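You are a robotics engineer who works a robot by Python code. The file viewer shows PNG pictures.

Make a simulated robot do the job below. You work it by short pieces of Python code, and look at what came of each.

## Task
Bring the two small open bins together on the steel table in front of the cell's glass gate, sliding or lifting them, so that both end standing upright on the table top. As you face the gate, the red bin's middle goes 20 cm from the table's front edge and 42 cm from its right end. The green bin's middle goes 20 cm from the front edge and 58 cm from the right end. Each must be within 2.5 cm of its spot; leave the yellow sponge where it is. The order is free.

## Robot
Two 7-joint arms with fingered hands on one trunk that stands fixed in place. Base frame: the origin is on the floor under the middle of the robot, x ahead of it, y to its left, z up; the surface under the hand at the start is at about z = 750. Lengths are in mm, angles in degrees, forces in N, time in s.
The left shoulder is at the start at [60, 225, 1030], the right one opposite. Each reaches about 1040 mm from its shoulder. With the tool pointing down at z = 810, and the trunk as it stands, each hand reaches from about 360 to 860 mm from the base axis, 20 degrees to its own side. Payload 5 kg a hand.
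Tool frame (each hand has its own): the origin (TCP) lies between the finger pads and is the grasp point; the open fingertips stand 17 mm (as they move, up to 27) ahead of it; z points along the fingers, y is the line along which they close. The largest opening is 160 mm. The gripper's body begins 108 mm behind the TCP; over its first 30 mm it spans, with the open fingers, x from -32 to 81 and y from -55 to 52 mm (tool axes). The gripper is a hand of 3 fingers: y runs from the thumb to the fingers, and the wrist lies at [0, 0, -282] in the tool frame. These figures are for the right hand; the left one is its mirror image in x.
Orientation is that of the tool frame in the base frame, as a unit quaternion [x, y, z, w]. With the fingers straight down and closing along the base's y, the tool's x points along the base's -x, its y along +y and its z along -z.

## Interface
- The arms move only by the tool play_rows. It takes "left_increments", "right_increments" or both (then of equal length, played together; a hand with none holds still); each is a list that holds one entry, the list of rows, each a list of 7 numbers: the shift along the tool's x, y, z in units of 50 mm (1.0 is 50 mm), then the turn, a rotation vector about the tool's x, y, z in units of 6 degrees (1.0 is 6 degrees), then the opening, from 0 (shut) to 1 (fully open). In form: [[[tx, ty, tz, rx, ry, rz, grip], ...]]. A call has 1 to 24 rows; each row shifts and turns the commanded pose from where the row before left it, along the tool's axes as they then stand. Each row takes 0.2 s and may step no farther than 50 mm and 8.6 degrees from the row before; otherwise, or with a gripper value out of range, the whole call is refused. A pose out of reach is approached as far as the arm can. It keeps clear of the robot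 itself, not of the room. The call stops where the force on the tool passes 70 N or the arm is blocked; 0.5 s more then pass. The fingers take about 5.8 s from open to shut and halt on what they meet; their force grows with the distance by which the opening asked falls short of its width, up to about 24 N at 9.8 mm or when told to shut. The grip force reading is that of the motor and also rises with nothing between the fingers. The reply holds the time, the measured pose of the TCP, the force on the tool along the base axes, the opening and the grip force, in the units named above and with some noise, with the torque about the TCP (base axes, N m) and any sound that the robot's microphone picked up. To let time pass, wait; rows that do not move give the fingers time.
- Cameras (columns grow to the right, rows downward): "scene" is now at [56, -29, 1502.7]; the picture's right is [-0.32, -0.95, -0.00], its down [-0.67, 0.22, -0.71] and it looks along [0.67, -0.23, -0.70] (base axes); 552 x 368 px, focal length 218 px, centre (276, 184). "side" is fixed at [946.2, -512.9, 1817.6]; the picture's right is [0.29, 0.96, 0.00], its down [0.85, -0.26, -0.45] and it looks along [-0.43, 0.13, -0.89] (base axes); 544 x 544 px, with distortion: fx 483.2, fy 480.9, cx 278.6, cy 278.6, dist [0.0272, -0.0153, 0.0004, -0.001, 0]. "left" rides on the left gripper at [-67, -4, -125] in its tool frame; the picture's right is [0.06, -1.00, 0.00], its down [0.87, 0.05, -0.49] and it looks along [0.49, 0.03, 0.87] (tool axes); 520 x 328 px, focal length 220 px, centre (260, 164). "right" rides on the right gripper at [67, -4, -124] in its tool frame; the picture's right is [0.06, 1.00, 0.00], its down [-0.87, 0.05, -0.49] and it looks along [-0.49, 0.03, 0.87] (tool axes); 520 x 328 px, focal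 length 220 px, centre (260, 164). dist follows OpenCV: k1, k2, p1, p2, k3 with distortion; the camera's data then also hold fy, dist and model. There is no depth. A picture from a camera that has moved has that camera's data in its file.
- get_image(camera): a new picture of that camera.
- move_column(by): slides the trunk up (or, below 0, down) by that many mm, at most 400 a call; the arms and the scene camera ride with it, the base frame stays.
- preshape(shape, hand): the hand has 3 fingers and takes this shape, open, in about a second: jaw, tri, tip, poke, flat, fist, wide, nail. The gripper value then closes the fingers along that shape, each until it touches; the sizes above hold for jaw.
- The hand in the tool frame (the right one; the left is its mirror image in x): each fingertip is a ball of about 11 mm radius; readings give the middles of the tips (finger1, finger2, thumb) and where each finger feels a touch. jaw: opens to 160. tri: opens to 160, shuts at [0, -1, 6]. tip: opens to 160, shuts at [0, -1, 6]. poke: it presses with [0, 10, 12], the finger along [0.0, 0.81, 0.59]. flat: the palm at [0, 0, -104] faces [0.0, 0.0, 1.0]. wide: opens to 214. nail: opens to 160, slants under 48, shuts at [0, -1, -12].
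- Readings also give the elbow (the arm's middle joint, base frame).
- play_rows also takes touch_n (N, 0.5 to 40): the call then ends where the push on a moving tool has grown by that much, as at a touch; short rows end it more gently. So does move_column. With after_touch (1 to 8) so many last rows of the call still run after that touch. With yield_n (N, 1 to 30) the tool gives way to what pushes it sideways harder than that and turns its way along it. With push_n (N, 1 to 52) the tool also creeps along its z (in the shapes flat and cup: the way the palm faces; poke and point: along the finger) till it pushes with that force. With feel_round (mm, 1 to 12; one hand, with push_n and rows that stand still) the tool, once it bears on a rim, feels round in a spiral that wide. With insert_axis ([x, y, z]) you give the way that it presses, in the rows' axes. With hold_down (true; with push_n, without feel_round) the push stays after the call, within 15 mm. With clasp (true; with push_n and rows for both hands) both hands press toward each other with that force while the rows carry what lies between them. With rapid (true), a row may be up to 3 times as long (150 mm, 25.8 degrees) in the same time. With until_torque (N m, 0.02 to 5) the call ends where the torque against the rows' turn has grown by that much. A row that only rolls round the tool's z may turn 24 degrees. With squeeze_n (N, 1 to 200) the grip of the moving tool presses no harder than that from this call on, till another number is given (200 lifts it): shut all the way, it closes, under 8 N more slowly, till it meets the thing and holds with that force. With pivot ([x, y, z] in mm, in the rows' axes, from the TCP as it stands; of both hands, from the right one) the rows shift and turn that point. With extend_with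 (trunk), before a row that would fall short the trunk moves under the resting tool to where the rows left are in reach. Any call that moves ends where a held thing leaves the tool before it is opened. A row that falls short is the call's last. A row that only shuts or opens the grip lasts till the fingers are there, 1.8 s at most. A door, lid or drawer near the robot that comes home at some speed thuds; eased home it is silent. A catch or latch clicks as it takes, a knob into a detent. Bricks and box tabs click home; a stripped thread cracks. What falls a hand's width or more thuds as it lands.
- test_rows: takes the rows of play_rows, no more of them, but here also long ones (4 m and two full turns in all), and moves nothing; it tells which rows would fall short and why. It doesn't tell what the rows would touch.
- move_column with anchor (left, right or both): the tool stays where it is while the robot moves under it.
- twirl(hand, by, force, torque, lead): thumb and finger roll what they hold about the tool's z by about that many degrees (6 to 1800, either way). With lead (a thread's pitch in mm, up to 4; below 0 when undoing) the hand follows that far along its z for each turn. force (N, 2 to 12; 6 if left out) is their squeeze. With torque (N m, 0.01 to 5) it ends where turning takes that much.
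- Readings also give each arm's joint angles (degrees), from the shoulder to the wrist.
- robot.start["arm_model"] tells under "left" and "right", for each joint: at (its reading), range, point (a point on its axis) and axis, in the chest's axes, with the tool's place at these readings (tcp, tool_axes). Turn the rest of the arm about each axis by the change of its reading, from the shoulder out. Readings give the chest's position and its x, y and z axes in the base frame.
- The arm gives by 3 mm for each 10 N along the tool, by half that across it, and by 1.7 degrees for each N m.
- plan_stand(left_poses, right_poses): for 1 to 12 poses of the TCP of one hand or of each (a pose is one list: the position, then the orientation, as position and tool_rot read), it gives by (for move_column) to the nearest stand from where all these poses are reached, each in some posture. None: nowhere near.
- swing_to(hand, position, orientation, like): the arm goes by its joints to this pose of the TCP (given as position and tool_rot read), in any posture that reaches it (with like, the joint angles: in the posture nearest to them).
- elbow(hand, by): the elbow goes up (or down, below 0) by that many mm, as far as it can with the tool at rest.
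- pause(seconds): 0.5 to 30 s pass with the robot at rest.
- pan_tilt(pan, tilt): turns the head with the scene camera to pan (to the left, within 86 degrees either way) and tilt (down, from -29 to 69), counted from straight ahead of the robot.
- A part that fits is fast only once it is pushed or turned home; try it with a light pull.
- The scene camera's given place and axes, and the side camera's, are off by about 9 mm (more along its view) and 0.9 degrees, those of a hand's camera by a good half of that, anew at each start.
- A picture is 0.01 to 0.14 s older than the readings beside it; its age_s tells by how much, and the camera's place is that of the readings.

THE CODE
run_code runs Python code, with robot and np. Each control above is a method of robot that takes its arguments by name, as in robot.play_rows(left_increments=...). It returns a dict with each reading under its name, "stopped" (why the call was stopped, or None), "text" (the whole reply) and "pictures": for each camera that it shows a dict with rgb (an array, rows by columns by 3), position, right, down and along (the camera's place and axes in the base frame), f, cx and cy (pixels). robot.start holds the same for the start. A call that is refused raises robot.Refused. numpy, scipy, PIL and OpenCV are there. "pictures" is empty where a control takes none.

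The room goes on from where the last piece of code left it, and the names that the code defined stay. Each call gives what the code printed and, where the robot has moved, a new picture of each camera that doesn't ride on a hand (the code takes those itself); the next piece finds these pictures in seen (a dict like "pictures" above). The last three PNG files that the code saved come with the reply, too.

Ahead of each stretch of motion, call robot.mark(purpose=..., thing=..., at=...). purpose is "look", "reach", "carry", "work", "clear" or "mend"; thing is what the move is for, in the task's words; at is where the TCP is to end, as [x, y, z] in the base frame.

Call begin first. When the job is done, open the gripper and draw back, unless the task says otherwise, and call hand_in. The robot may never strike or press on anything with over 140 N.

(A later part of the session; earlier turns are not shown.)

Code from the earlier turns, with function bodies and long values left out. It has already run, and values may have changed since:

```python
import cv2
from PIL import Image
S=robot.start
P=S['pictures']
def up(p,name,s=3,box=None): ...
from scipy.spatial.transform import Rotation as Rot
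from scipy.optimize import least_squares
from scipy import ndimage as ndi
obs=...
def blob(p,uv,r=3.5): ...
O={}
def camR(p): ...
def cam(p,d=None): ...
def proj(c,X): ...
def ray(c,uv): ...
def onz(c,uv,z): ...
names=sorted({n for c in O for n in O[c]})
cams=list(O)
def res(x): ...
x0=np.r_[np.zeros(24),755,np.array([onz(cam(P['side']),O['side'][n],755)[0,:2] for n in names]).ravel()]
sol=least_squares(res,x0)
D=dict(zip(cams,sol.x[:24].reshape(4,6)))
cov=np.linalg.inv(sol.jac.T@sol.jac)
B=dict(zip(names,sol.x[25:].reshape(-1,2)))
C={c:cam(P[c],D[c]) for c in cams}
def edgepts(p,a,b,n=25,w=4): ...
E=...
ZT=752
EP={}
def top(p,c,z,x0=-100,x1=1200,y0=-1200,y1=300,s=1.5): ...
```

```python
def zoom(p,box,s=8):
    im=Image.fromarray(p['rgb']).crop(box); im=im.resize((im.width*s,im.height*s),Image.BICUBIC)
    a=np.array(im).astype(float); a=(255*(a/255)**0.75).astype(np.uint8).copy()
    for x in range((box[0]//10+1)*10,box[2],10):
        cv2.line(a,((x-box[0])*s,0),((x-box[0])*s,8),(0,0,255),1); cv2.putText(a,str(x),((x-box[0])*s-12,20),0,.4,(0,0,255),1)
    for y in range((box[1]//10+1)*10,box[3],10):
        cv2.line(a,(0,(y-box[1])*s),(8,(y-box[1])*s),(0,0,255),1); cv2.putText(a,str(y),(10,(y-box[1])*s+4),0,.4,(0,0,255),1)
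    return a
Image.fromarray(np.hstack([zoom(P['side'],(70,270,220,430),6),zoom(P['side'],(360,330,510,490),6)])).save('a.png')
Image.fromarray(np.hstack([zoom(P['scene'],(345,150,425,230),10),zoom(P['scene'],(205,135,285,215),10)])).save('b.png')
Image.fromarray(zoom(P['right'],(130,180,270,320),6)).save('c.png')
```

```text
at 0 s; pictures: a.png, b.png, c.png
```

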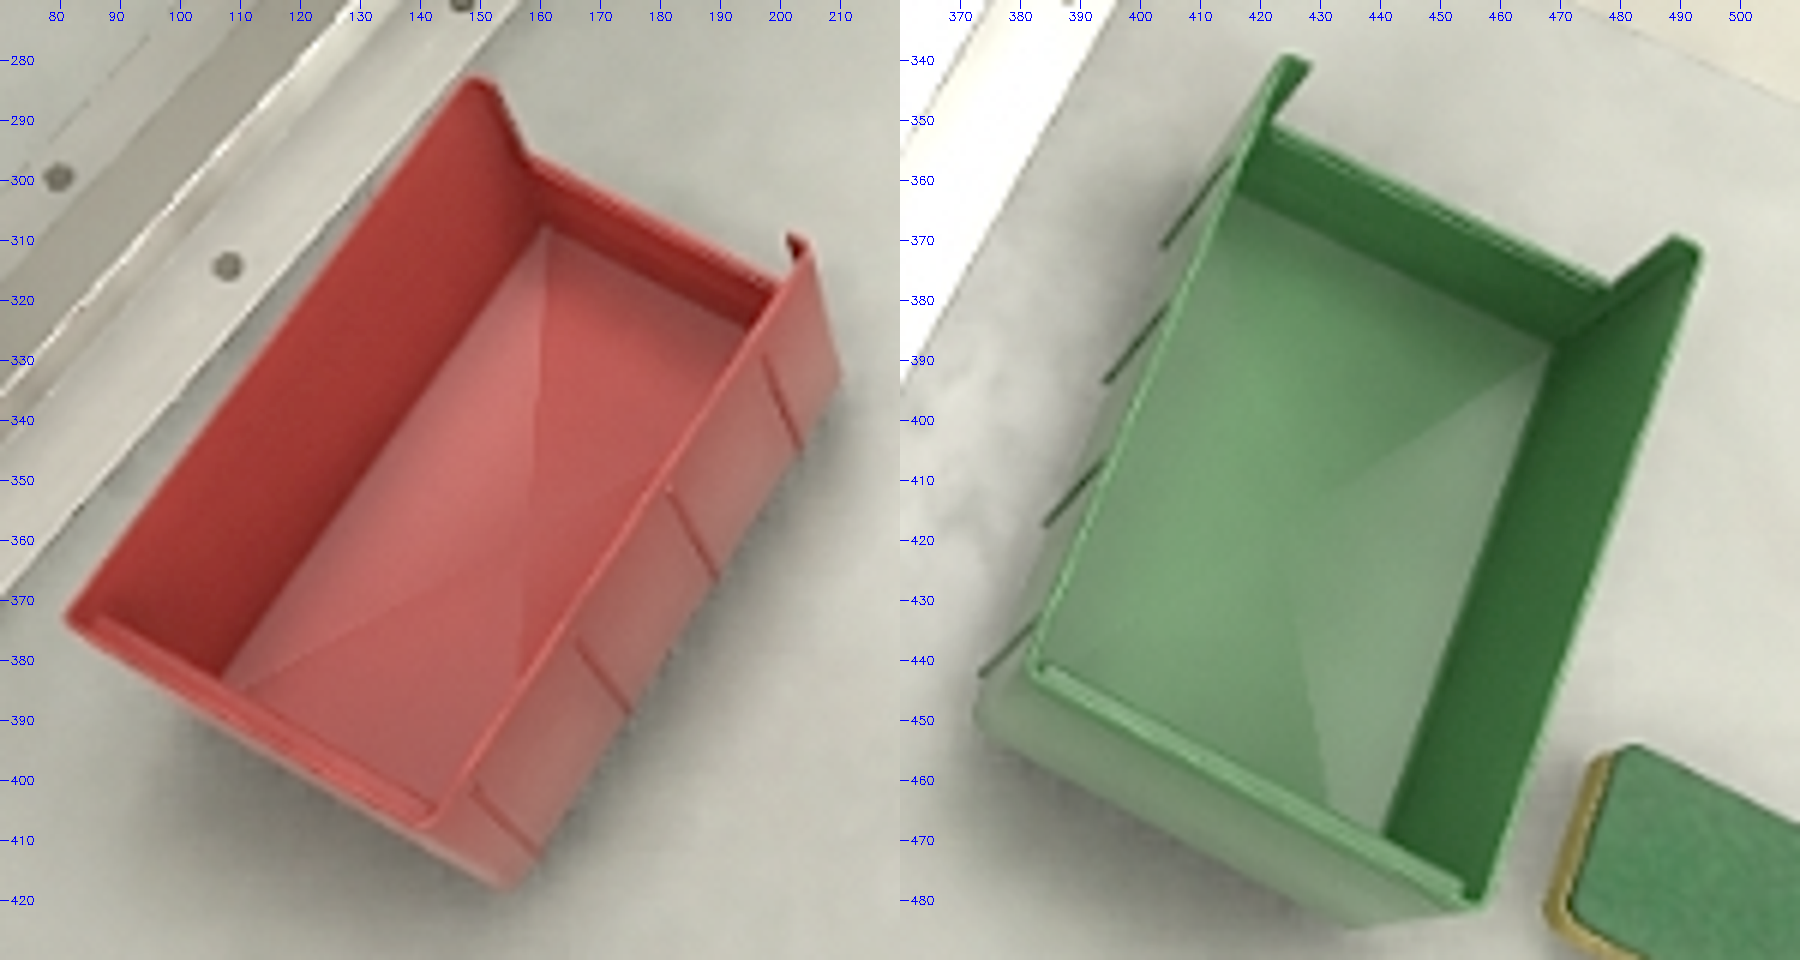

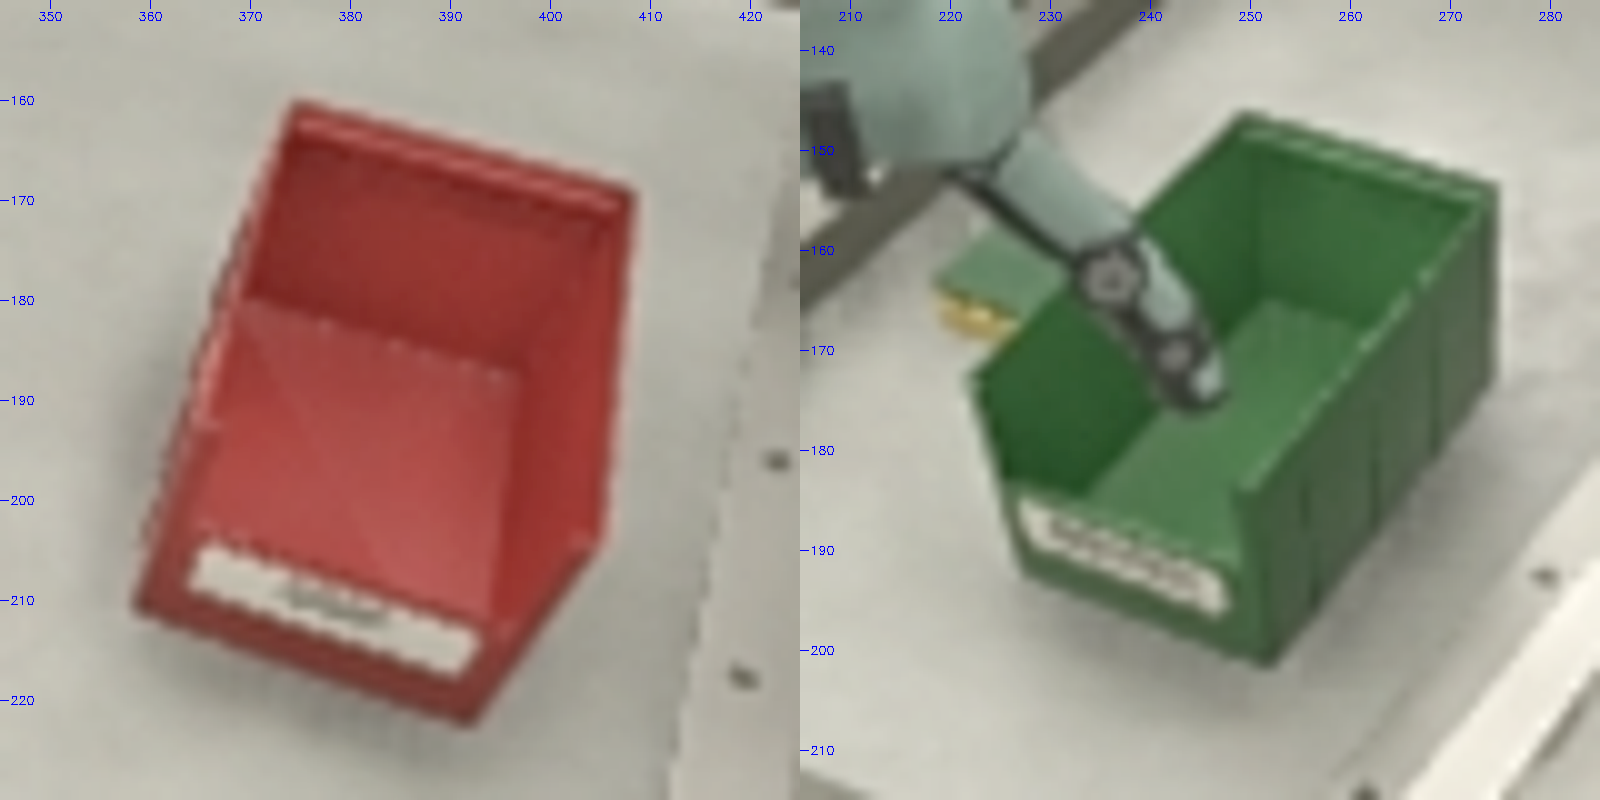

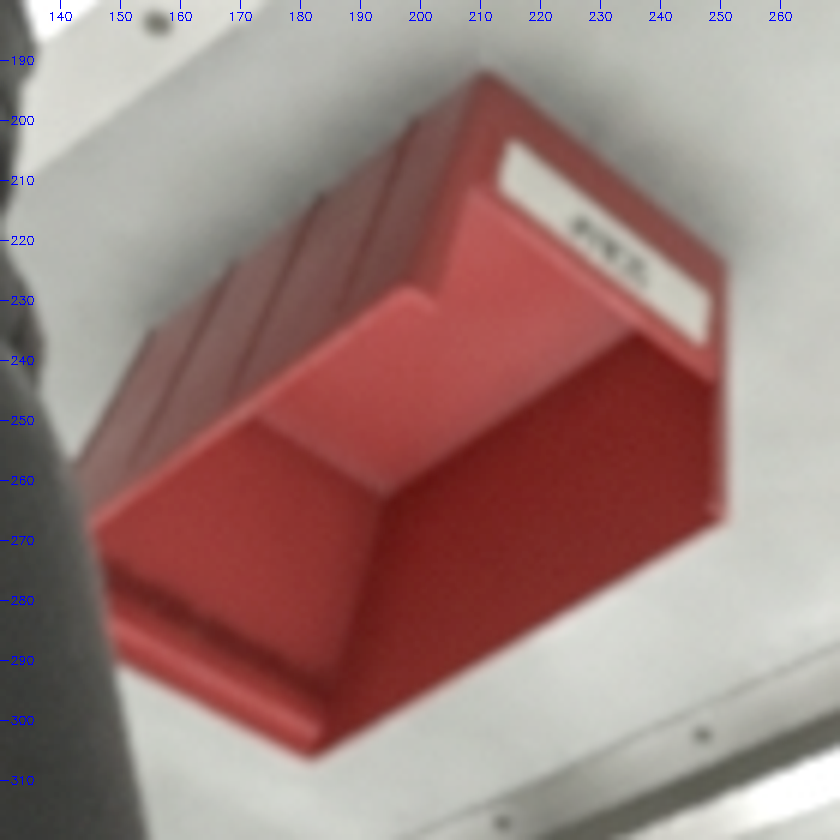

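```python
def zz(x0,y0,s,off=0): return lambda x,y:(x0+(x-off)/s,y0+y/s)
a1=zz(70,270,6);a2=zz(360,330,6,900);b1=zz(345,150,10);b2=zz(205,135,10,800);c1=zz(130,180,6)
# t/b top/bottom, F/B front/back, L/R
BO={'red':{'side':dict(tBR=a1(63,622),tBL=a1(432,833),tFR=a1(472,74),tFL=a1(810,240),bBL=a1(515,893),bFL=a1(843,380)),
 'scene':dict(tBL=b1(292,98),tBR=b1(638,190),bFL=b1(132,608),bFR=b1(474,730),tFR=b1(606,545)),
 'right':dict(bFR=c1(485,68),bFL=c1(727,262),tFL=c1(728,520),tBL=c1(312,762),tFR=c1(408,285))},
'green':{'side':dict(tBR=a2(1025,680),tBL=a2(1482,912),tFR=a2(1285,52),tFL=a2(1704,248),bBR=a2(972,722),bBL=a2(1358,928)),
 'scene':dict(tBL=b2(1243,110),tBR=b2(1499,185),bFL=b2(1022,575),bFR=b2(1272,670),tFL=b2(966,375),tFR=b2(1250,492),bBR=b2(1497,380))}}
def tri(lst):
    A=np.zeros((3,3));b=np.zeros(3)
    for c,uv in lst:
        r=ray(c,uv)[0]; r/=np.linalg.norm(r); M=np.eye(3)-np.outer(r,r); A+=M; b+=M@c['t']
    return np.linalg.solve(A,b)
corner=np.array([-80.6,-719.9]); U=np.array([1,1])/2**.5; V=np.array([1,-1])/2**.5
def tuv(X): X=np.array(X)[...,:2]-corner; return np.stack([X@U,X@V],-1)
def txy(u,v): return corner+u*U+v*V
for b in BO:
    for n in sorted({n for c in BO[b] for n in BO[b][c]}):
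        l=[(C[c],BO[b][c][n]) for c in BO[b] if n in BO[b][c]]
        if len(l)>1:
            X=tri(l); print(b,n,X.round(1),tuv(X).round(1))
def boxpts(pose,dim):
    x,y,a=pose; Wt,Lt,Wb,Lb,H,z0=dim
    f=np.array([np.cos(np.radians(a)),np.sin(np.radians(a))]); l=np.array([-f[1],f[0]]); o={}
    for t,W,L,z in(('t',Wt,Lt,z0+H),('b',Wb,Lb,z0)):
        for fb,s in(('F',-1),('B',1)):
            for lr,q in(('L',1),('R',-1)):
                o[t+fb+lr]=np.r_[np.array([x,y])+s*f*L/2+q*l*W/2,z]
    return o
FIT={}
for b in BO:
    def rr(x):
        o=boxpts(x[:3],x[3:]); return np.concatenate([(proj(C[c],o[n])[0]-np.array(uv)) for c in BO[b] for n,uv in BO[b][c].items()])
    s=least_squares(rr,[500,-600,-45,130,200,125,195,110,752] if b=='red' else [800,-100,-45,130,200,125,195,110,752])
    FIT[b]=s.x; print(b,s.x.round(1),tuv(s.x[:2]).round(1),np.abs(s.fun).max().round(2))
print(txy(420,200),txy(580,200))
for n in B: print(n,tuv(B[n]).round())
# rail ends, gate, sponge
for n,l in dict(Mtop=[('side',(1143,872)),('scene',(792,688))],Mtop2=[('side',(1180,888)),('scene',(772,680))],Rfl=[('side',(607,652)),('scene',(1203,870)),('right',(865,286))],Mfl=[('side',(1094,862)),('scene',(817,712)),('left',(1030,427))]).items():
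    X=tri([(C[c],np.array(uv)/3) for c,uv in l]); print(n,X.round(1),tuv(X).round(1))
print('sponge',tuv(onz(C['side'],np.array([(1440,1360),(1582,1432),(1555,1520),(1410,1445)])/3,782)).round())
```

```text
red bFL [ 510.7 -550.   753.4] [538.3 298. ]
red bFR [ 410.7 -648.1  755.1] [398.2 296.7]
red tBL [ 674.  -707.3  875. ] [542.5 524.7]
red tBR [ 569.6 -811.6  875.5] [394.9 524.6]
red tFL [ 507.1 -544.4  878.1] [539.7 291.4]
red tFR [ 405.3 -647.8  876.9] [394.6 292.6]
green bBR [ 865.  -283.8  753.9] [977.  360.2]
green tBL [ 968.6 -184.1  876.1] [1120.7  363. ]
green tBR [ 868.1 -288.   874.8] [976.2 365.4]
green tFL [804.8 -22.9 880.5] [1118.9  133.2]
green tFR [ 700.4 -123.6  874.8] [973.8 130.6]
red [ 539.6 -677.5  -44.7  146.6  232.2  140.5  222.5  123.   753. ] [468.5 408.6] 1.02
green [ 835.5 -154.6  -44.7  145.9  232.8  140.4  223.   123.6  753.4] [1047.5  248. ] 0.76
[ 357.80620434 -564.33650814] [ 470.94328933 -451.19942315]
Mi1 [819.  91.]
Mi2 [807. 242.]
Mi3 [797. 393.]
Mi4 [785. 544.]
Mo1 [903.  91.]
Mo2 [891. 242.]
Mo3 [880. 393.]
Mo4 [869. 544.]
Ri1 [323.  87.]
Ri2 [312. 230.]
Ri3 [301. 372.]
Ri4 [289. 516.]
Ri5 [278. 659.]
Ro1 [239.  87.]
Ro2 [228. 229.]
Ro3 [217. 373.]
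Ro4 [206. 516.]
Mtop [ 533.6 -131.6  779.6] [850.3  18.3]
Mtop2 [ 554.8 -109.5  779. ] [880.9  17.7]
Rfl [ 182.6 -494.4  755. ] [345.6  26.6]
Mfl [ 503.4 -157.4  756. ] [810.7  15.2]
sponge [[1170.  267.]
 [1265.  266.]
 [1264.  327.]
 [1168.  328.]]
at 0 s; pictures: none, as the robot has not moved
```

```python
def onx(c,uv,x):
    r=ray(c,uv); return c['t']+r*((x-c['t'][0])/r[:,0])[:,None]
pr=np.array(S['right_position'])
print('thumb',(onx(C['side'],np.array([(375,315),(350,388),(345,432),(343,450)])/3,pr[0]+11)-pr).round())
print('finger',(onx(C['side'],np.array([(505,295),(567,352),(597,392),(607,408)])/3,pr[0]+26)-pr).round())
print('thumb hc',(onx(C['right'],np.array([(240,595),(303,468)])/3,pr[0]-12)-pr).round())
print('finger hc',(onx(C['right'],np.array([(1393,575),(1288,452)])/3,pr[0]-26)-pr).round())
Image.fromarray(np.hstack([zoom(P['side'],(95,60,215,165),7),zoom(P['scene'],(165,100,265,205),7)])).save('a.png')
def Rtool(yaw,tilt=0):
    # yaw: direction of the bin's long axis; tilt: fingers lean toward it
    return Rot.from_euler('z',yaw,degrees=True)*Rot.from_euler('y',-tilt,degrees=True)*Rot.from_quat([0,1,0,0])
def row(p0,R0,p1,R1,g):
    return [*(R0.inv().apply(np.array(p1,float)-np.array(p0,float))/50),*(np.degrees((R0.inv()*R1).as_rotvec())/6),g]
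def rows_of(p0,R0,poses):
    out=[]
    for p,R,g in poses:
        out.append([float(v) for v in row(p0,R0,p,R,g)]); p0,R0=p,R
    return out
CMD={h:(np.array(S[h+'_position']),Rot.from_quat(S[h+'_tool_rot'])) for h in('left','right')}
rt=txy(412,200); gt=txy(589,200)
print(robot.test_rows(right_increments=[rows_of(*CMD['right'],[([540,-677,930],Rtool(-44.7),1),([540,-677,855],Rtool(-44.7),1),([*rt,870],Rtool(-49),1),([*rt,950],Rtool(-49),1)])])['text'])
for t in(20,25,30,35):
    print(t,robot.test_rows(left_increments=[rows_of(*CMD['left'],[([805,-125,920],Rtool(-44.7,t),1),([835,-155,858],Rtool(-44.7,t),1),([825,-165,915],Rtool(-44.7,t),1),([*gt,915],Rtool(-49,t),1),([*gt,858],Rtool(-49,t),1)])])['text'])
```

```text
thumb [[ 11. -39. 108.]
 [ 11. -70.  54.]
 [ 11. -85.  17.]
 [ 11. -91.   2.]]
finger [[ 26.  43. 116.]
 [ 26.  74.  60.]
 [ 26.  88.  19.]
 [ 26.  92.   2.]]
thumb hc [[-12. -69.  59.]
 [-12. -82.  25.]]
finger hc [[-26.  68.  62.]
 [-26.  79.  28.]]
every row is in reach
right fingertips at the last pose, as now bent (base frame): [[411.0, -499.0, 943.0], [430.0, -522.0, 943.0], [283.0, -630.0, 945.0]]
20 left hand would fall short: row 2, 3 (row 2: the arm is stretched; short by 45.0 mm and 0.0 degrees; another posture of the arm reaches the last pose; with extend_with the robot looks for a place from which the rows are in reach)
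left fingertips at the last pose, as now bent (base frame): [[557.0, -397.0, 857.0], [538.0, -376.0, 846.0], [409.0, -507.0, 852.0]]
25 every row is in reach
left fingertips at the last pose, as now bent (base frame): [[557.0, -397.0, 858.0], [539.0, -377.0, 845.0], [409.0, -507.0, 853.0]]
30 every row is in reach
left fingertips at the last pose, as now bent (base frame): [[557.0, -397.0, 859.0], [540.0, -378.0, 844.0], [410.0, -507.0, 853.0]]
35 every row is in reach
left fingertips at the last pose, as now bent (base frame): [[556.0, -397.0, 861.0], [540.0, -379.0, 844.0], [410.0, -507.0, 853.0]]
at 0 s; pictures: scene, side, a.png
```

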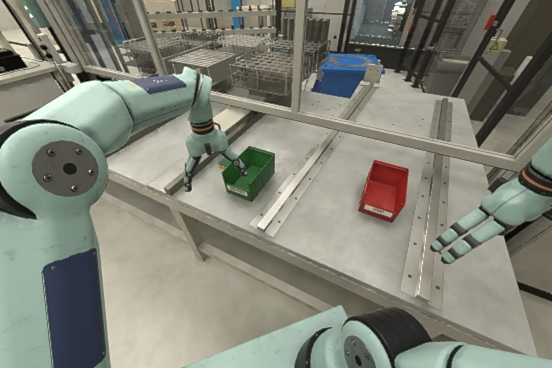

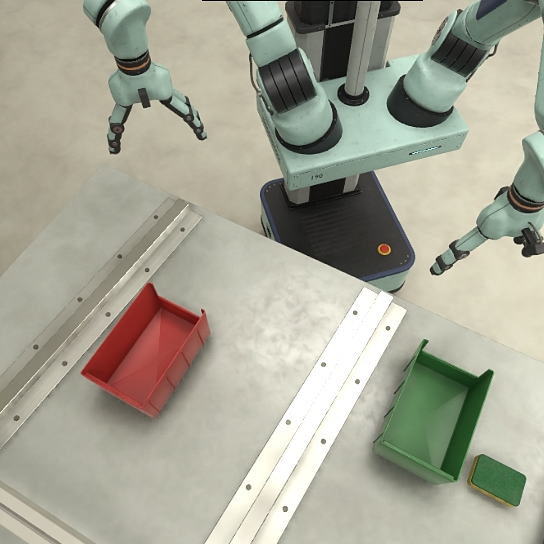

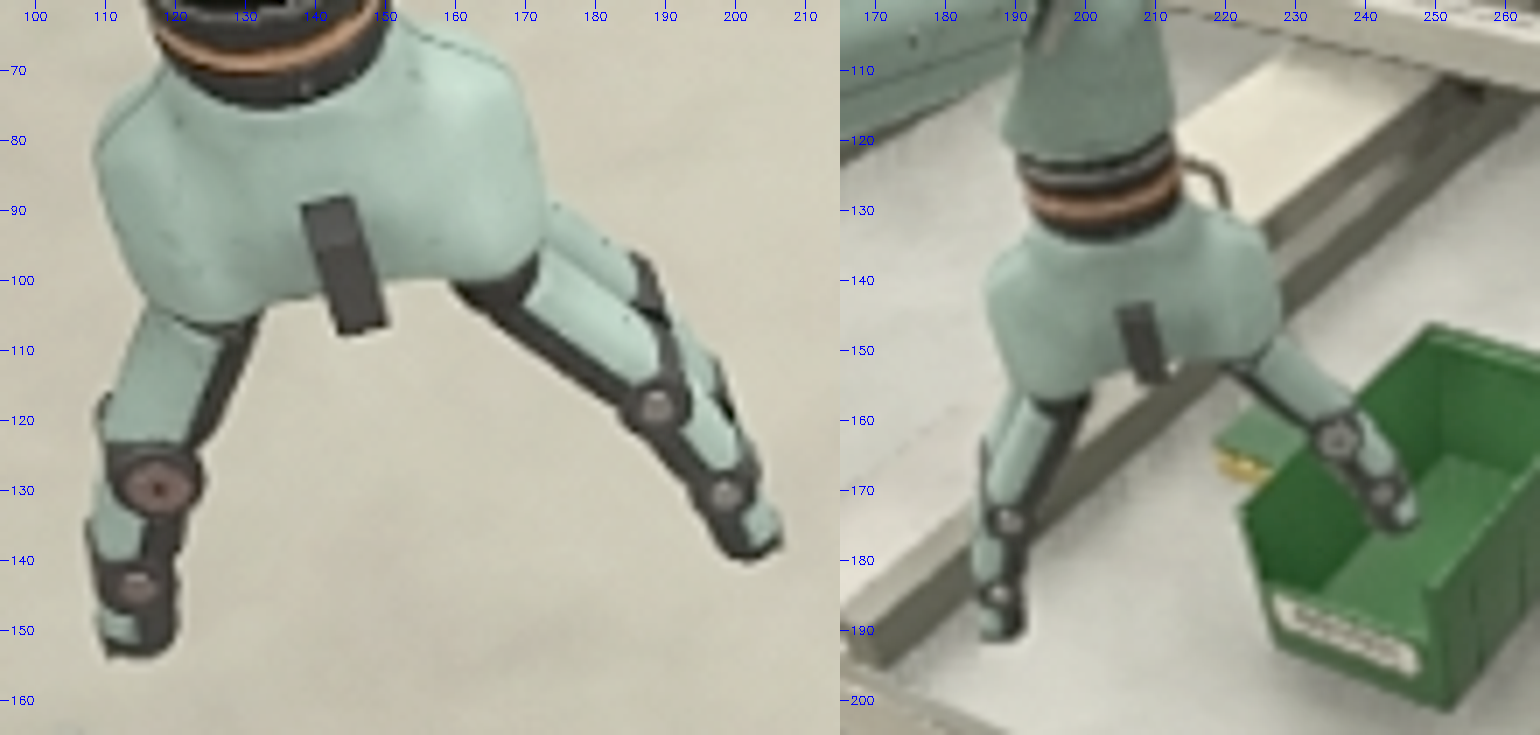

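```python
from scipy.spatial.transform import Slerp
from math import comb
def bez(pts,t):
    n=len(pts)-1; return sum(comb(n,i)*(1-t)[:,None]**(n-i)*t[:,None]**i*np.array(p,float) for i,p in enumerate(pts))
def path(h,pts,R1,g,n):
    p0,R0=CMD[h]; t=np.linspace(0,1,400); X=bez([p0]+list(pts),t)
    L=np.r_[0,np.cumsum(np.linalg.norm(np.diff(X,axis=0),axis=1))]
    w=np.minimum(1,np.minimum(np.arange(1,n+1),np.arange(n,0,-1))/3.); s=np.cumsum(w)/w.sum(); s=np.clip(s,0,1)
    sl=Slerp([0,1],Rot.concatenate([R0,R1]))
    return [(np.array([np.interp(q*L[-1],L,X[:,k]) for k in range(3)]),sl(q),g) for q in s]
def show(r,h):
    print('stopped',r['stopped'],'t',r['clock']); print({k[len(h)+1:]:v for k,v in r.items() if k.startswith(h+'_')})
def play(poses,**kw):
    a={h+'_increments':[rows_of(*CMD[h],ps)] for h,ps in poses.items()}
    r=robot.play_rows(**a,**kw)
    for h,ps in poses.items():
        CMD[h]=(np.array(ps[-1][0],float),ps[-1][1]) if not r['stopped'] else (np.array(r[h+'_position']),Rot.from_quat(r[h+'_tool_rot']))
        show(r,h)
    return r
pre=[540,-678,925]
robot.mark(purpose='reach',thing='red bin',at=pre)
r=robot.preshape(shape='wide',hand='right')
r=play({'right':path('right',[[480,-657,1010],pre],Rtool(-44.7),0.85,13)})
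print(r['text'])
P1={c:robot.get_image(camera=c)['pictures'][c] for c in('right','side','scene')}; r1=r
def overlay(p,c,fits,name,s=3):
    a=np.array(Image.fromarray(p['rgb']).resize((p['rgb'].shape[1]*s,p['rgb'].shape[0]*s),Image.BICUBIC))
    for f in fits:
        o=boxpts(f[:3],f[3:])
        for n,X in o.items():
            if ((X-c['t'])@c['R'])[2]>10:
                uv=proj(c,X)[0]*s; cv2.circle(a,(int(uv[0]),int(uv[1])),4,(0,255,255) if n[0]=='t' else (0,0,255),1)
    Image.fromarray(a).save(name)
overlay(P1['right'],cam(P1['right'],D['right']),[FIT['red']],'a.png')
```

```text
stopped None t 4.0
{'position': [541.4, -676.8, 924.1], 'tool_rot': [0.38, 0.925, 0.002, -0.002], 'contact_force': [0.6, -0.3, -0.9], 'wrist_torque': [0.02, 0.03, 0.01], 'grip_width': 179.3, 'finger_force': 0.0, 'shape': 'wide', 'fingertips': [[15.6, 101.5, 0.4], [-15.6, 102.4, -0.8], [-0.2, -103.8, -1.9]], 'joint angles': [13.4, 38.5, -46.2, 63.0, -10.9, 86.3, -121.8], 'elbow': [316.9, -412.1, 1280.9]}
clock: 4.0
left_position: [613.9, -4.2, 1015.8]
left_tool_rot: [0.0, 1.0, 0.0, 0.0]
left_contact_force: [-0.3, 0.1, 0.5]
left_wrist_torque: [0.0, -0.02, 0.0]
left_grip_width: 160.1
left_finger_force: 0.0
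left_shape: jaw
left_fingertips: [[-15.6, 90.8, 6.6], [14.7, 90.6, 6.3], [-0.1, -92.1, 4.8]]
left_joint angles: [-35.1, 41.5, -10.6, 72.3, -38.1, 90.8, 93.2]
left_elbow: [305.5, 165.7, 1342.6]
right_position: [541.4, -676.8, 924.1]
right_tool_rot: [0.38, 0.925, 0.002, -0.002]
right_contact_force: [0.6, -0.3, -0.9]
right_wrist_torque: [0.02, 0.03, 0.01]
right_grip_width: 179.3
right_finger_force: 0.0
right_shape: wide
right_fingertips: [[15.6, 101.5, 0.4], [-15.6, 102.4, -0.8], [-0.2, -103.8, -1.9]]
right_joint angles: [13.4, 38.5, -46.2, 63.0, -10.9, 86.3, -121.8]
right_elbow: [316.9, -412.1, 1280.9]
right joints allow a turn about the tool's z of: [360.0, -60.0]
trunk travel left (down, up): [-418.0, 172.0]
chest position: [0.2, 0.6, 1029.9]
chest axes: [[1.0, -0.0001, 0.0], [0.0001, 1.0, 0.0001], [0.0, -0.0001, 1.0]]
head pan, tilt: [-18.6, 44.8]
at 4 s; pictures: scene, side, a.png
```

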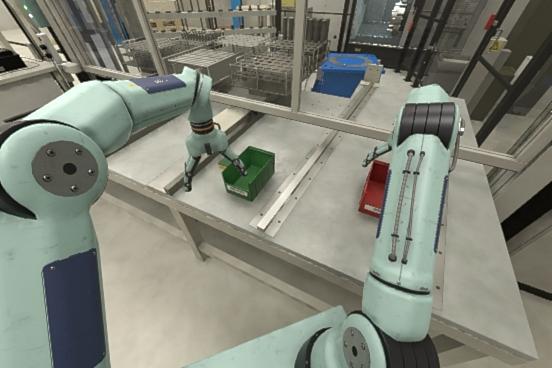

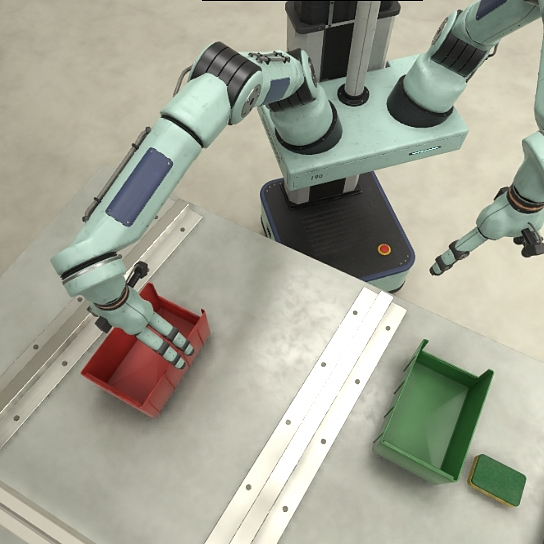

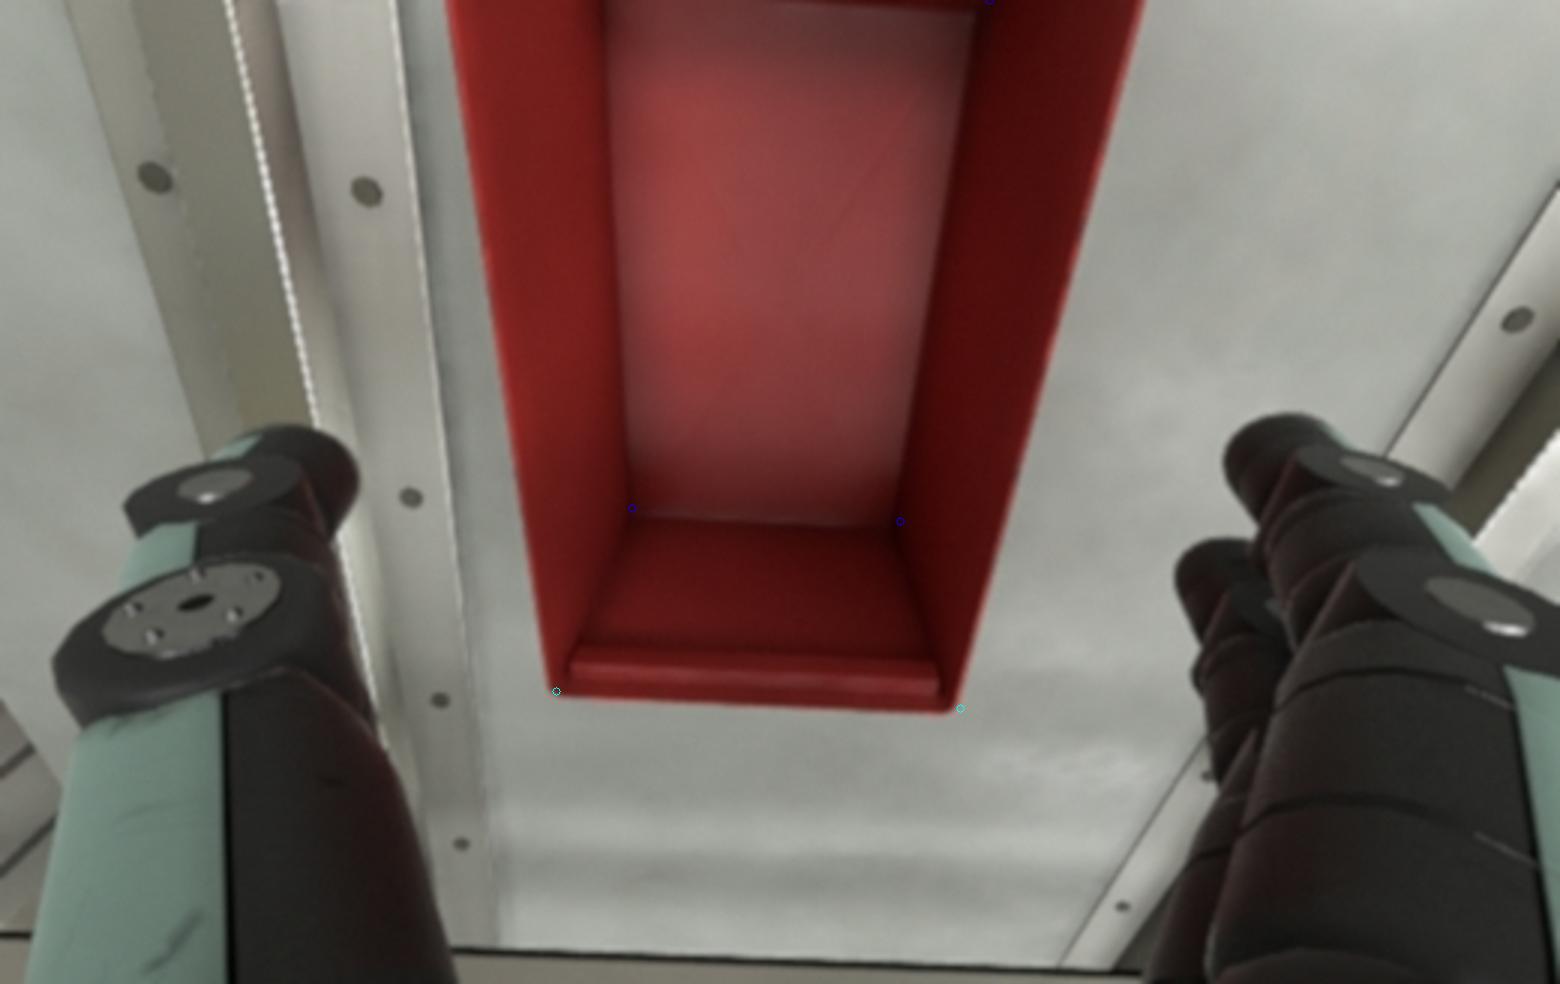

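```python
VIEWS=[(c,P[c],O[c]) for c in cams]
def addview(c,p,d):
    o={n:blob(p,np.array(v[:2])/3,v[2]) for n,v in d.items()}; VIEWS.append((c,p,o))
    cc=cam(p,D[c]); print({n:(proj(cc,[*B[n],ZB])[0]-o[n]).round(1).tolist() for n in o if n in B})
ZB=sol.x[24]
addview('right',P1['right'],dict(Ro3=(155,177,7.5),Ri3=(367,191,7),Ri4=(411,497,5),Ri5=(440,700,4),Mi4=(1517,320,6.5)))
def BA():
    global D,B,ZB
    nv=len(VIEWS)
    def res(x):
        Dd=x[:24].reshape(4,6); z=x[24]; J=x[25:25+6*nv].reshape(nv,6); XY=x[25+6*nv:].reshape(-1,2); r=[]
        for j,(c,p,o) in enumerate(VIEWS):
            cc=cam(p,Dd[cams.index(c)]+J[j]); ns=list(o); X=np.array([[*XY[names.index(n)],z] for n in ns])
            r+=list(((proj(cc,X)-np.array([o[n] for n in ns]))/0.25).ravel())+list(J[j]/np.array([.4,.4,.4,.08,.08,.08]))
        for i,c in enumerate(cams):
            r+=list(Dd[i]/((1 if c in('side','scene') else .55)*np.array([5,5,8,.52,.52,.52])))
        r.append((z-755)/10); return np.array(r)
    s=least_squares(res,np.r_[np.concatenate([D[c] for c in cams]),ZB,np.zeros(6*nv),np.concatenate([B[n] for n in names])])
    D=dict(zip(cams,s.x[:24].reshape(4,6))); ZB=s.x[24]; B=dict(zip(names,s.x[25+6*nv:].reshape(-1,2)))
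    print({k:v.round(2).tolist() for k,v in D.items()},'zb',ZB,'cost',s.cost,np.sqrt(np.diag(np.linalg.inv(s.jac.T@s.jac)))[[24,-2,-1]]); print(B['Ri1'],B['Mi1'])
    return s.x[25:25+6*nv].reshape(nv,6)
J=BA()
C={c:cam(P[c],D[c]+J[i]) for i,c in enumerate(cams)}
C['r1']=cam(P1['right'],D['right']+J[4]); BO['red']['r1']=dict(tBR=(549/3,697/3),tBL=(958/3,715/3))
def fitbins():
  for b in BO:
    def rr(x):
        o=boxpts(x[:3],x[3:]); return np.concatenate([(proj(C[c],o[n])[0]-np.array(uv)) for c in BO[b] for n,uv in BO[b][c].items()])
    s=least_squares(rr,FIT[b]); FIT[b]=s.x; print(b,s.x.round(1),np.abs(s.fun).max().round(2))
fitbins()
zr=FIT['red'][7]+FIT['red'][8]
for a,b in(((447,20),(545,670)),((1142,20),(964,690))):
    X=onz(C['r1'],edgepts(P1['right'],a,b,n=6),zr); print(Rtool(-44.7).inv().apply(X-np.array([540,-678,zr])).round(1)[:,:2].tolist())
```

```text
{'Ro3': [-1.0, -2.6], 'Ri3': [-0.1, -3.0], 'Ri4': [0.2, -1.4], 'Ri5': [0.5, -0.8], 'Mi4': [-59.6, 89.6]}
{'side': [91.49, -83.8, 117.83, -3.46, -5.34, -0.96], 'scene': [-14.95, 1.89, 79.0, -0.57, 1.42, -1.98], 'right': [20.63, 43.02, 23.07, 3.78, -2.75, 3.26], 'left': [31.68, 11.04, 35.83, -1.4, 1.23, -0.53]} zb 775.6679875333734 cost 8790.242658505056 [2.5335033  1.35778488 1.32355264]
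[ 233.27726859 -543.01258891] [ 539.88140459 -221.61892411]
red [ 531.  -654.2  -46.6  119.3  238.1  131.8  199.6  133.7  771.8] 25.66
green [ 773.1 -159.5  -41.4  127.3  199.8  124.8  205.3  113.   776.3] 2.81
[[51.4, -38.2], [30.7, -40.7], [6.8, -43.6], [-21.2, -47.1], [-54.4, -51.2], [-94.4, -55.8]]
[[39.7, 85.3], [18.7, 81.5], [-5.7, 76.7], [-34.5, 71.3], [-68.7, 64.5], [-110.3, 56.2]]
at 4 s; pictures: none, as the robot has not moved
```

```python
VIEWS[4][2]['Mi3']=VIEWS[4][2].pop('Mi4')
J=BA(); print(J.round(2))
C={c:cam(P[c],D[c]+J[i]) for i,c in enumerate(cams)}
C['r1']=cam(P1['right'],D['right']+J[4])
fitbins()
zr=FIT['red'][7]+FIT['red'][8]
for a,b in(((447,20),(545,670)),((1142,20),(964,690))):
    X=onz(C['r1'],edgepts(P1['right'],a,b,n=6),zr); print(Rtool(-44.7).inv().apply(X-np.array([540,-678,zr])).round(1)[:,:2].tolist())
def edges(ZT):
  for e in E:
    for c,a,b in E[e]:
        X=tuv(onz(C[c],edgepts(P[c],a,b),ZT)); print(e,c,np.median(X,0).round(1))
edges(ZB-5)
```

```text
{'side': [0.79, -1.6, -8.64, 0.38, -0.13, 0.01], 'scene': [-3.47, 2.16, -0.8, 0.53, -0.2, 0.06], 'right': [-0.4, -1.59, -0.74, 0.42, -0.25, 0.22], 'left': [1.83, -0.05, 0.95, -0.07, 0.13, -0.16]} zb 756.7813948052153 cost 9.08016758596 [2.59468042 1.42378091 1.34581943]
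[ 207.26475095 -554.35538827] [ 561.99430343 -206.08232987]
[[ 0.01 -0.01 -0.02  0.01 -0.    0.  ]
 [-0.02  0.01 -0.    0.01 -0.    0.  ]
 [-0.05  0.02 -0.01  0.01 -0.02  0.01]
 [ 0.04 -0.    0.01 -0.01  0.01 -0.01]
 [ 0.04 -0.05  0.    0.02 -0.    0.01]]
red [ 538.6 -679.7  -44.8  148.5  233.2  141.   223.1  124.2  751.8] 1.07
green [ 835.9 -155.4  -44.7  146.4  233.4  140.9  223.8  124.   752.1] 0.75
[[84.9, -77.1], [59.9, -77.1], [30.2, -77.2], [-5.4, -77.4], [-49.1, -77.5], [-103.7, -77.3]]
[[93.5, 72.4], [67.6, 72.5], [36.9, 72.1], [-0.3, 71.9], [-46.2, 71.2], [-104.2, 70.3]]
front side [111.6   2.5]
front side [5.86e+02 5.00e-01]
front side [ 1.086e+03 -7.000e-01]
front right [3.538e+02 1.000e-01]
front left [943.7  -0. ]
front scene [1281.1   -1.3]
front scene [336.5  -1.5]
right side [ -1.6 224.1]
right right [ -3.7 313.3]
right scene [ -3.4 185.5]
right scene [  -2.3 1446.2]
at 4 s; pictures: none, as the robot has not moved
```

```python
corner=corner-2.8*U
g=[538,-680,865]
robot.mark(purpose='reach',thing='red bin',at=g)
Rg=Rtool(-44.8)
ps=path('right',[g],Rg,0.81,5)+[(np.array(g,float),Rg,0.62)]
r=play({'right':ps},squeeze_n=18)
print(r['text'])
p=robot.get_image(camera='right')['pictures']['right']; overlay(p,cam(p,D['right']),[FIT['red']],'a.png')
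```

```text
stopped None t 6.7
{'position': [538.2, -677.5, 865.9], 'tool_rot': [0.379, 0.925, -0.003, -0.002], 'contact_force': [0.2, -0.2, 1.5], 'wrist_torque': [-0.25, 0.24, 0.0], 'grip_width': 149.6, 'finger_force': 18.1, 'shape': 'wide', 'fingertips': [[14.3, 81.3, 7.4], [-15.0, 81.3, 7.1], [0.3, -88.4, 6.7]], 'touch': [[15.8, 72.5, 2.5], [-14.8, 72.8, 2.9], [0.3, -76.9, -8.6]], 'joint angles': [15.3, 40.8, -44.1, 67.9, -6.8, 76.8, -119.3], 'elbow': [327.4, -417.4, 1262.5]}
clock: 6.7
left_position: [613.9, -4.0, 1015.7]
left_tool_rot: [0.0, 1.0, 0.0, 0.0]
left_contact_force: [0.1, 0.5, 0.3]
left_wrist_torque: [0.01, 0.02, 0.02]
left_grip_width: 160.1
left_finger_force: 0.2
left_shape: jaw
left_fingertips: [[-15.6, 90.8, 6.6], [14.7, 90.6, 6.3], [-0.1, -92.1, 4.8]]
left_joint angles: [-35.1, 41.5, -10.6, 72.3, -38.1, 90.8, 93.2]
left_elbow: [305.5, 165.7, 1342.6]
right_position: [538.2, -677.5, 865.9]
right_tool_rot: [0.379, 0.925, -0.003, -0.002]
right_contact_force: [0.2, -0.2, 1.5]
right_wrist_torque: [-0.25, 0.24, 0.0]
right_grip_width: 149.6
right_finger_force: 18.1
right_shape: wide
right_fingertips: [[14.3, 81.3, 7.4], [-15.0, 81.3, 7.1], [0.3, -88.4, 6.7]]
right_touch: [[15.8, 72.5, 2.5], [-14.8, 72.8, 2.9], [0.3, -76.9, -8.6]]
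right_joint angles: [15.3, 40.8, -44.1, 67.9, -6.8, 76.8, -119.3]
right_elbow: [327.4, -417.4, 1262.5]
right joints allow a turn about the tool's z of: [360.0, -60.0]
trunk travel left (down, up): [-418.0, 172.0]
chest position: [0.2, 0.7, 1029.9]
chest axes: [[1.0, 0.0001, 0.0], [-0.0001, 1.0, 0.0], [0.0, 0.0, 1.0]]
head pan, tilt: [-18.6, 44.8]
at 7 s; pictures: scene, side, a.png
```

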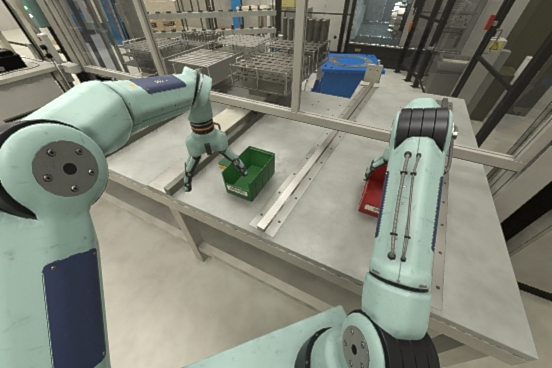

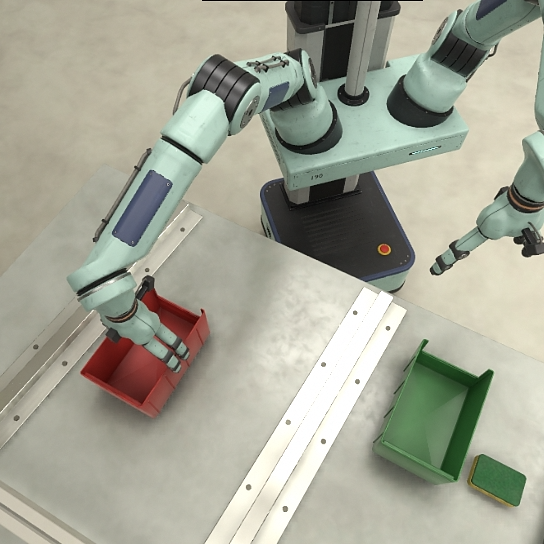

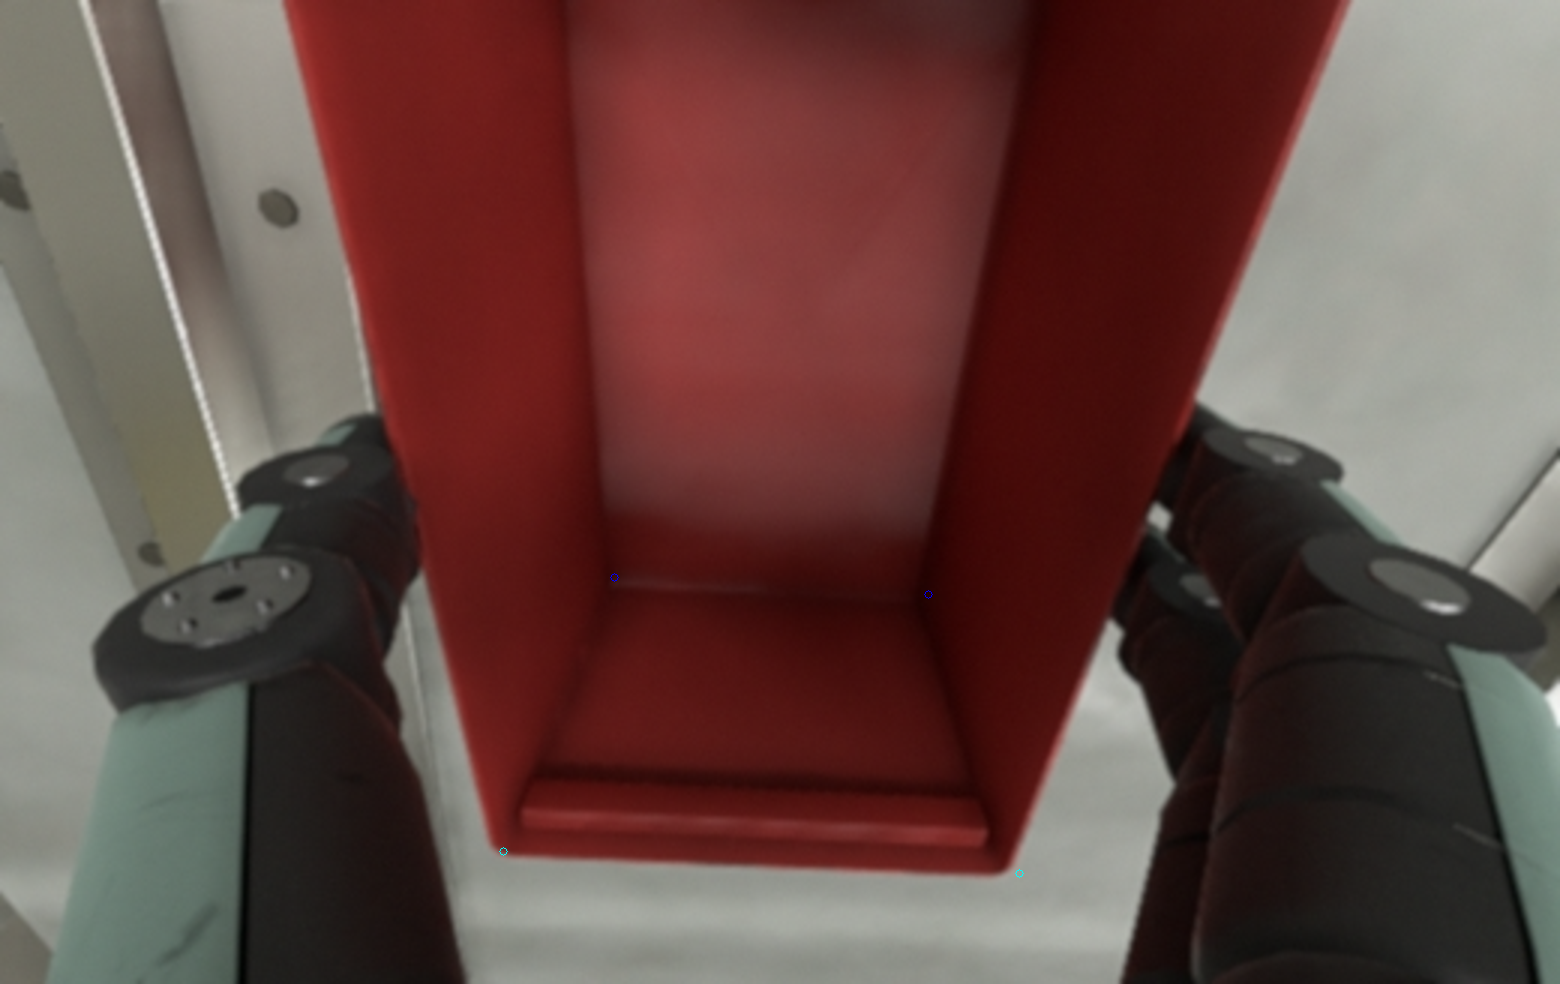

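```python
rt=txy(413.5,199); Rp=Rtool(-49.3)
robot.mark(purpose='carry',thing='red bin',at=[*map(float,rt),865.])
r=play({'right':path('right',[[538,-680,905],[*rt,900],[*rt,875]],Rp,0.62,11)})
P2={c:robot.get_image(camera=c)['pictures'][c] for c in('right','side','scene')}
f=FIT['red'].copy(); f[:2]=txy(412,200); f[2]=-49.3; f[8]+=10
overlay(P2['right'],cam(P2['right'],D['right']),[f],'a.png'); overlay(P2['side'],C['side'],[f],'b.png')
```

```text
stopped stopped in row 9 (right hand): the held thing left the tool; the commanded pose is now the measured one t 8.8
{'position': [390.7, -591.2, 890.6], 'tool_rot': [0.41, 0.912, 0.0, -0.001], 'contact_force': [-0.5, -0.5, 0.5], 'wrist_torque': [-0.03, 0.0, -0.03], 'grip_width': 124.0, 'finger_force': 0.1, 'shape': 'wide', 'fingertips': [[15.3, 75.3, 7.2], [-15.3, 75.3, 7.5], [0.5, -82.3, 3.5]], 'touch': [None, [-21.6, 82.0, 15.0], None], 'joint angles': [-4.3, 16.5, -55.4, 106.7, -14.8, 56.7, -105.0], 'elbow': [199.5, -375.5, 1379.4]}
at 9 s; pictures: scene, side, a.png, b.png
```

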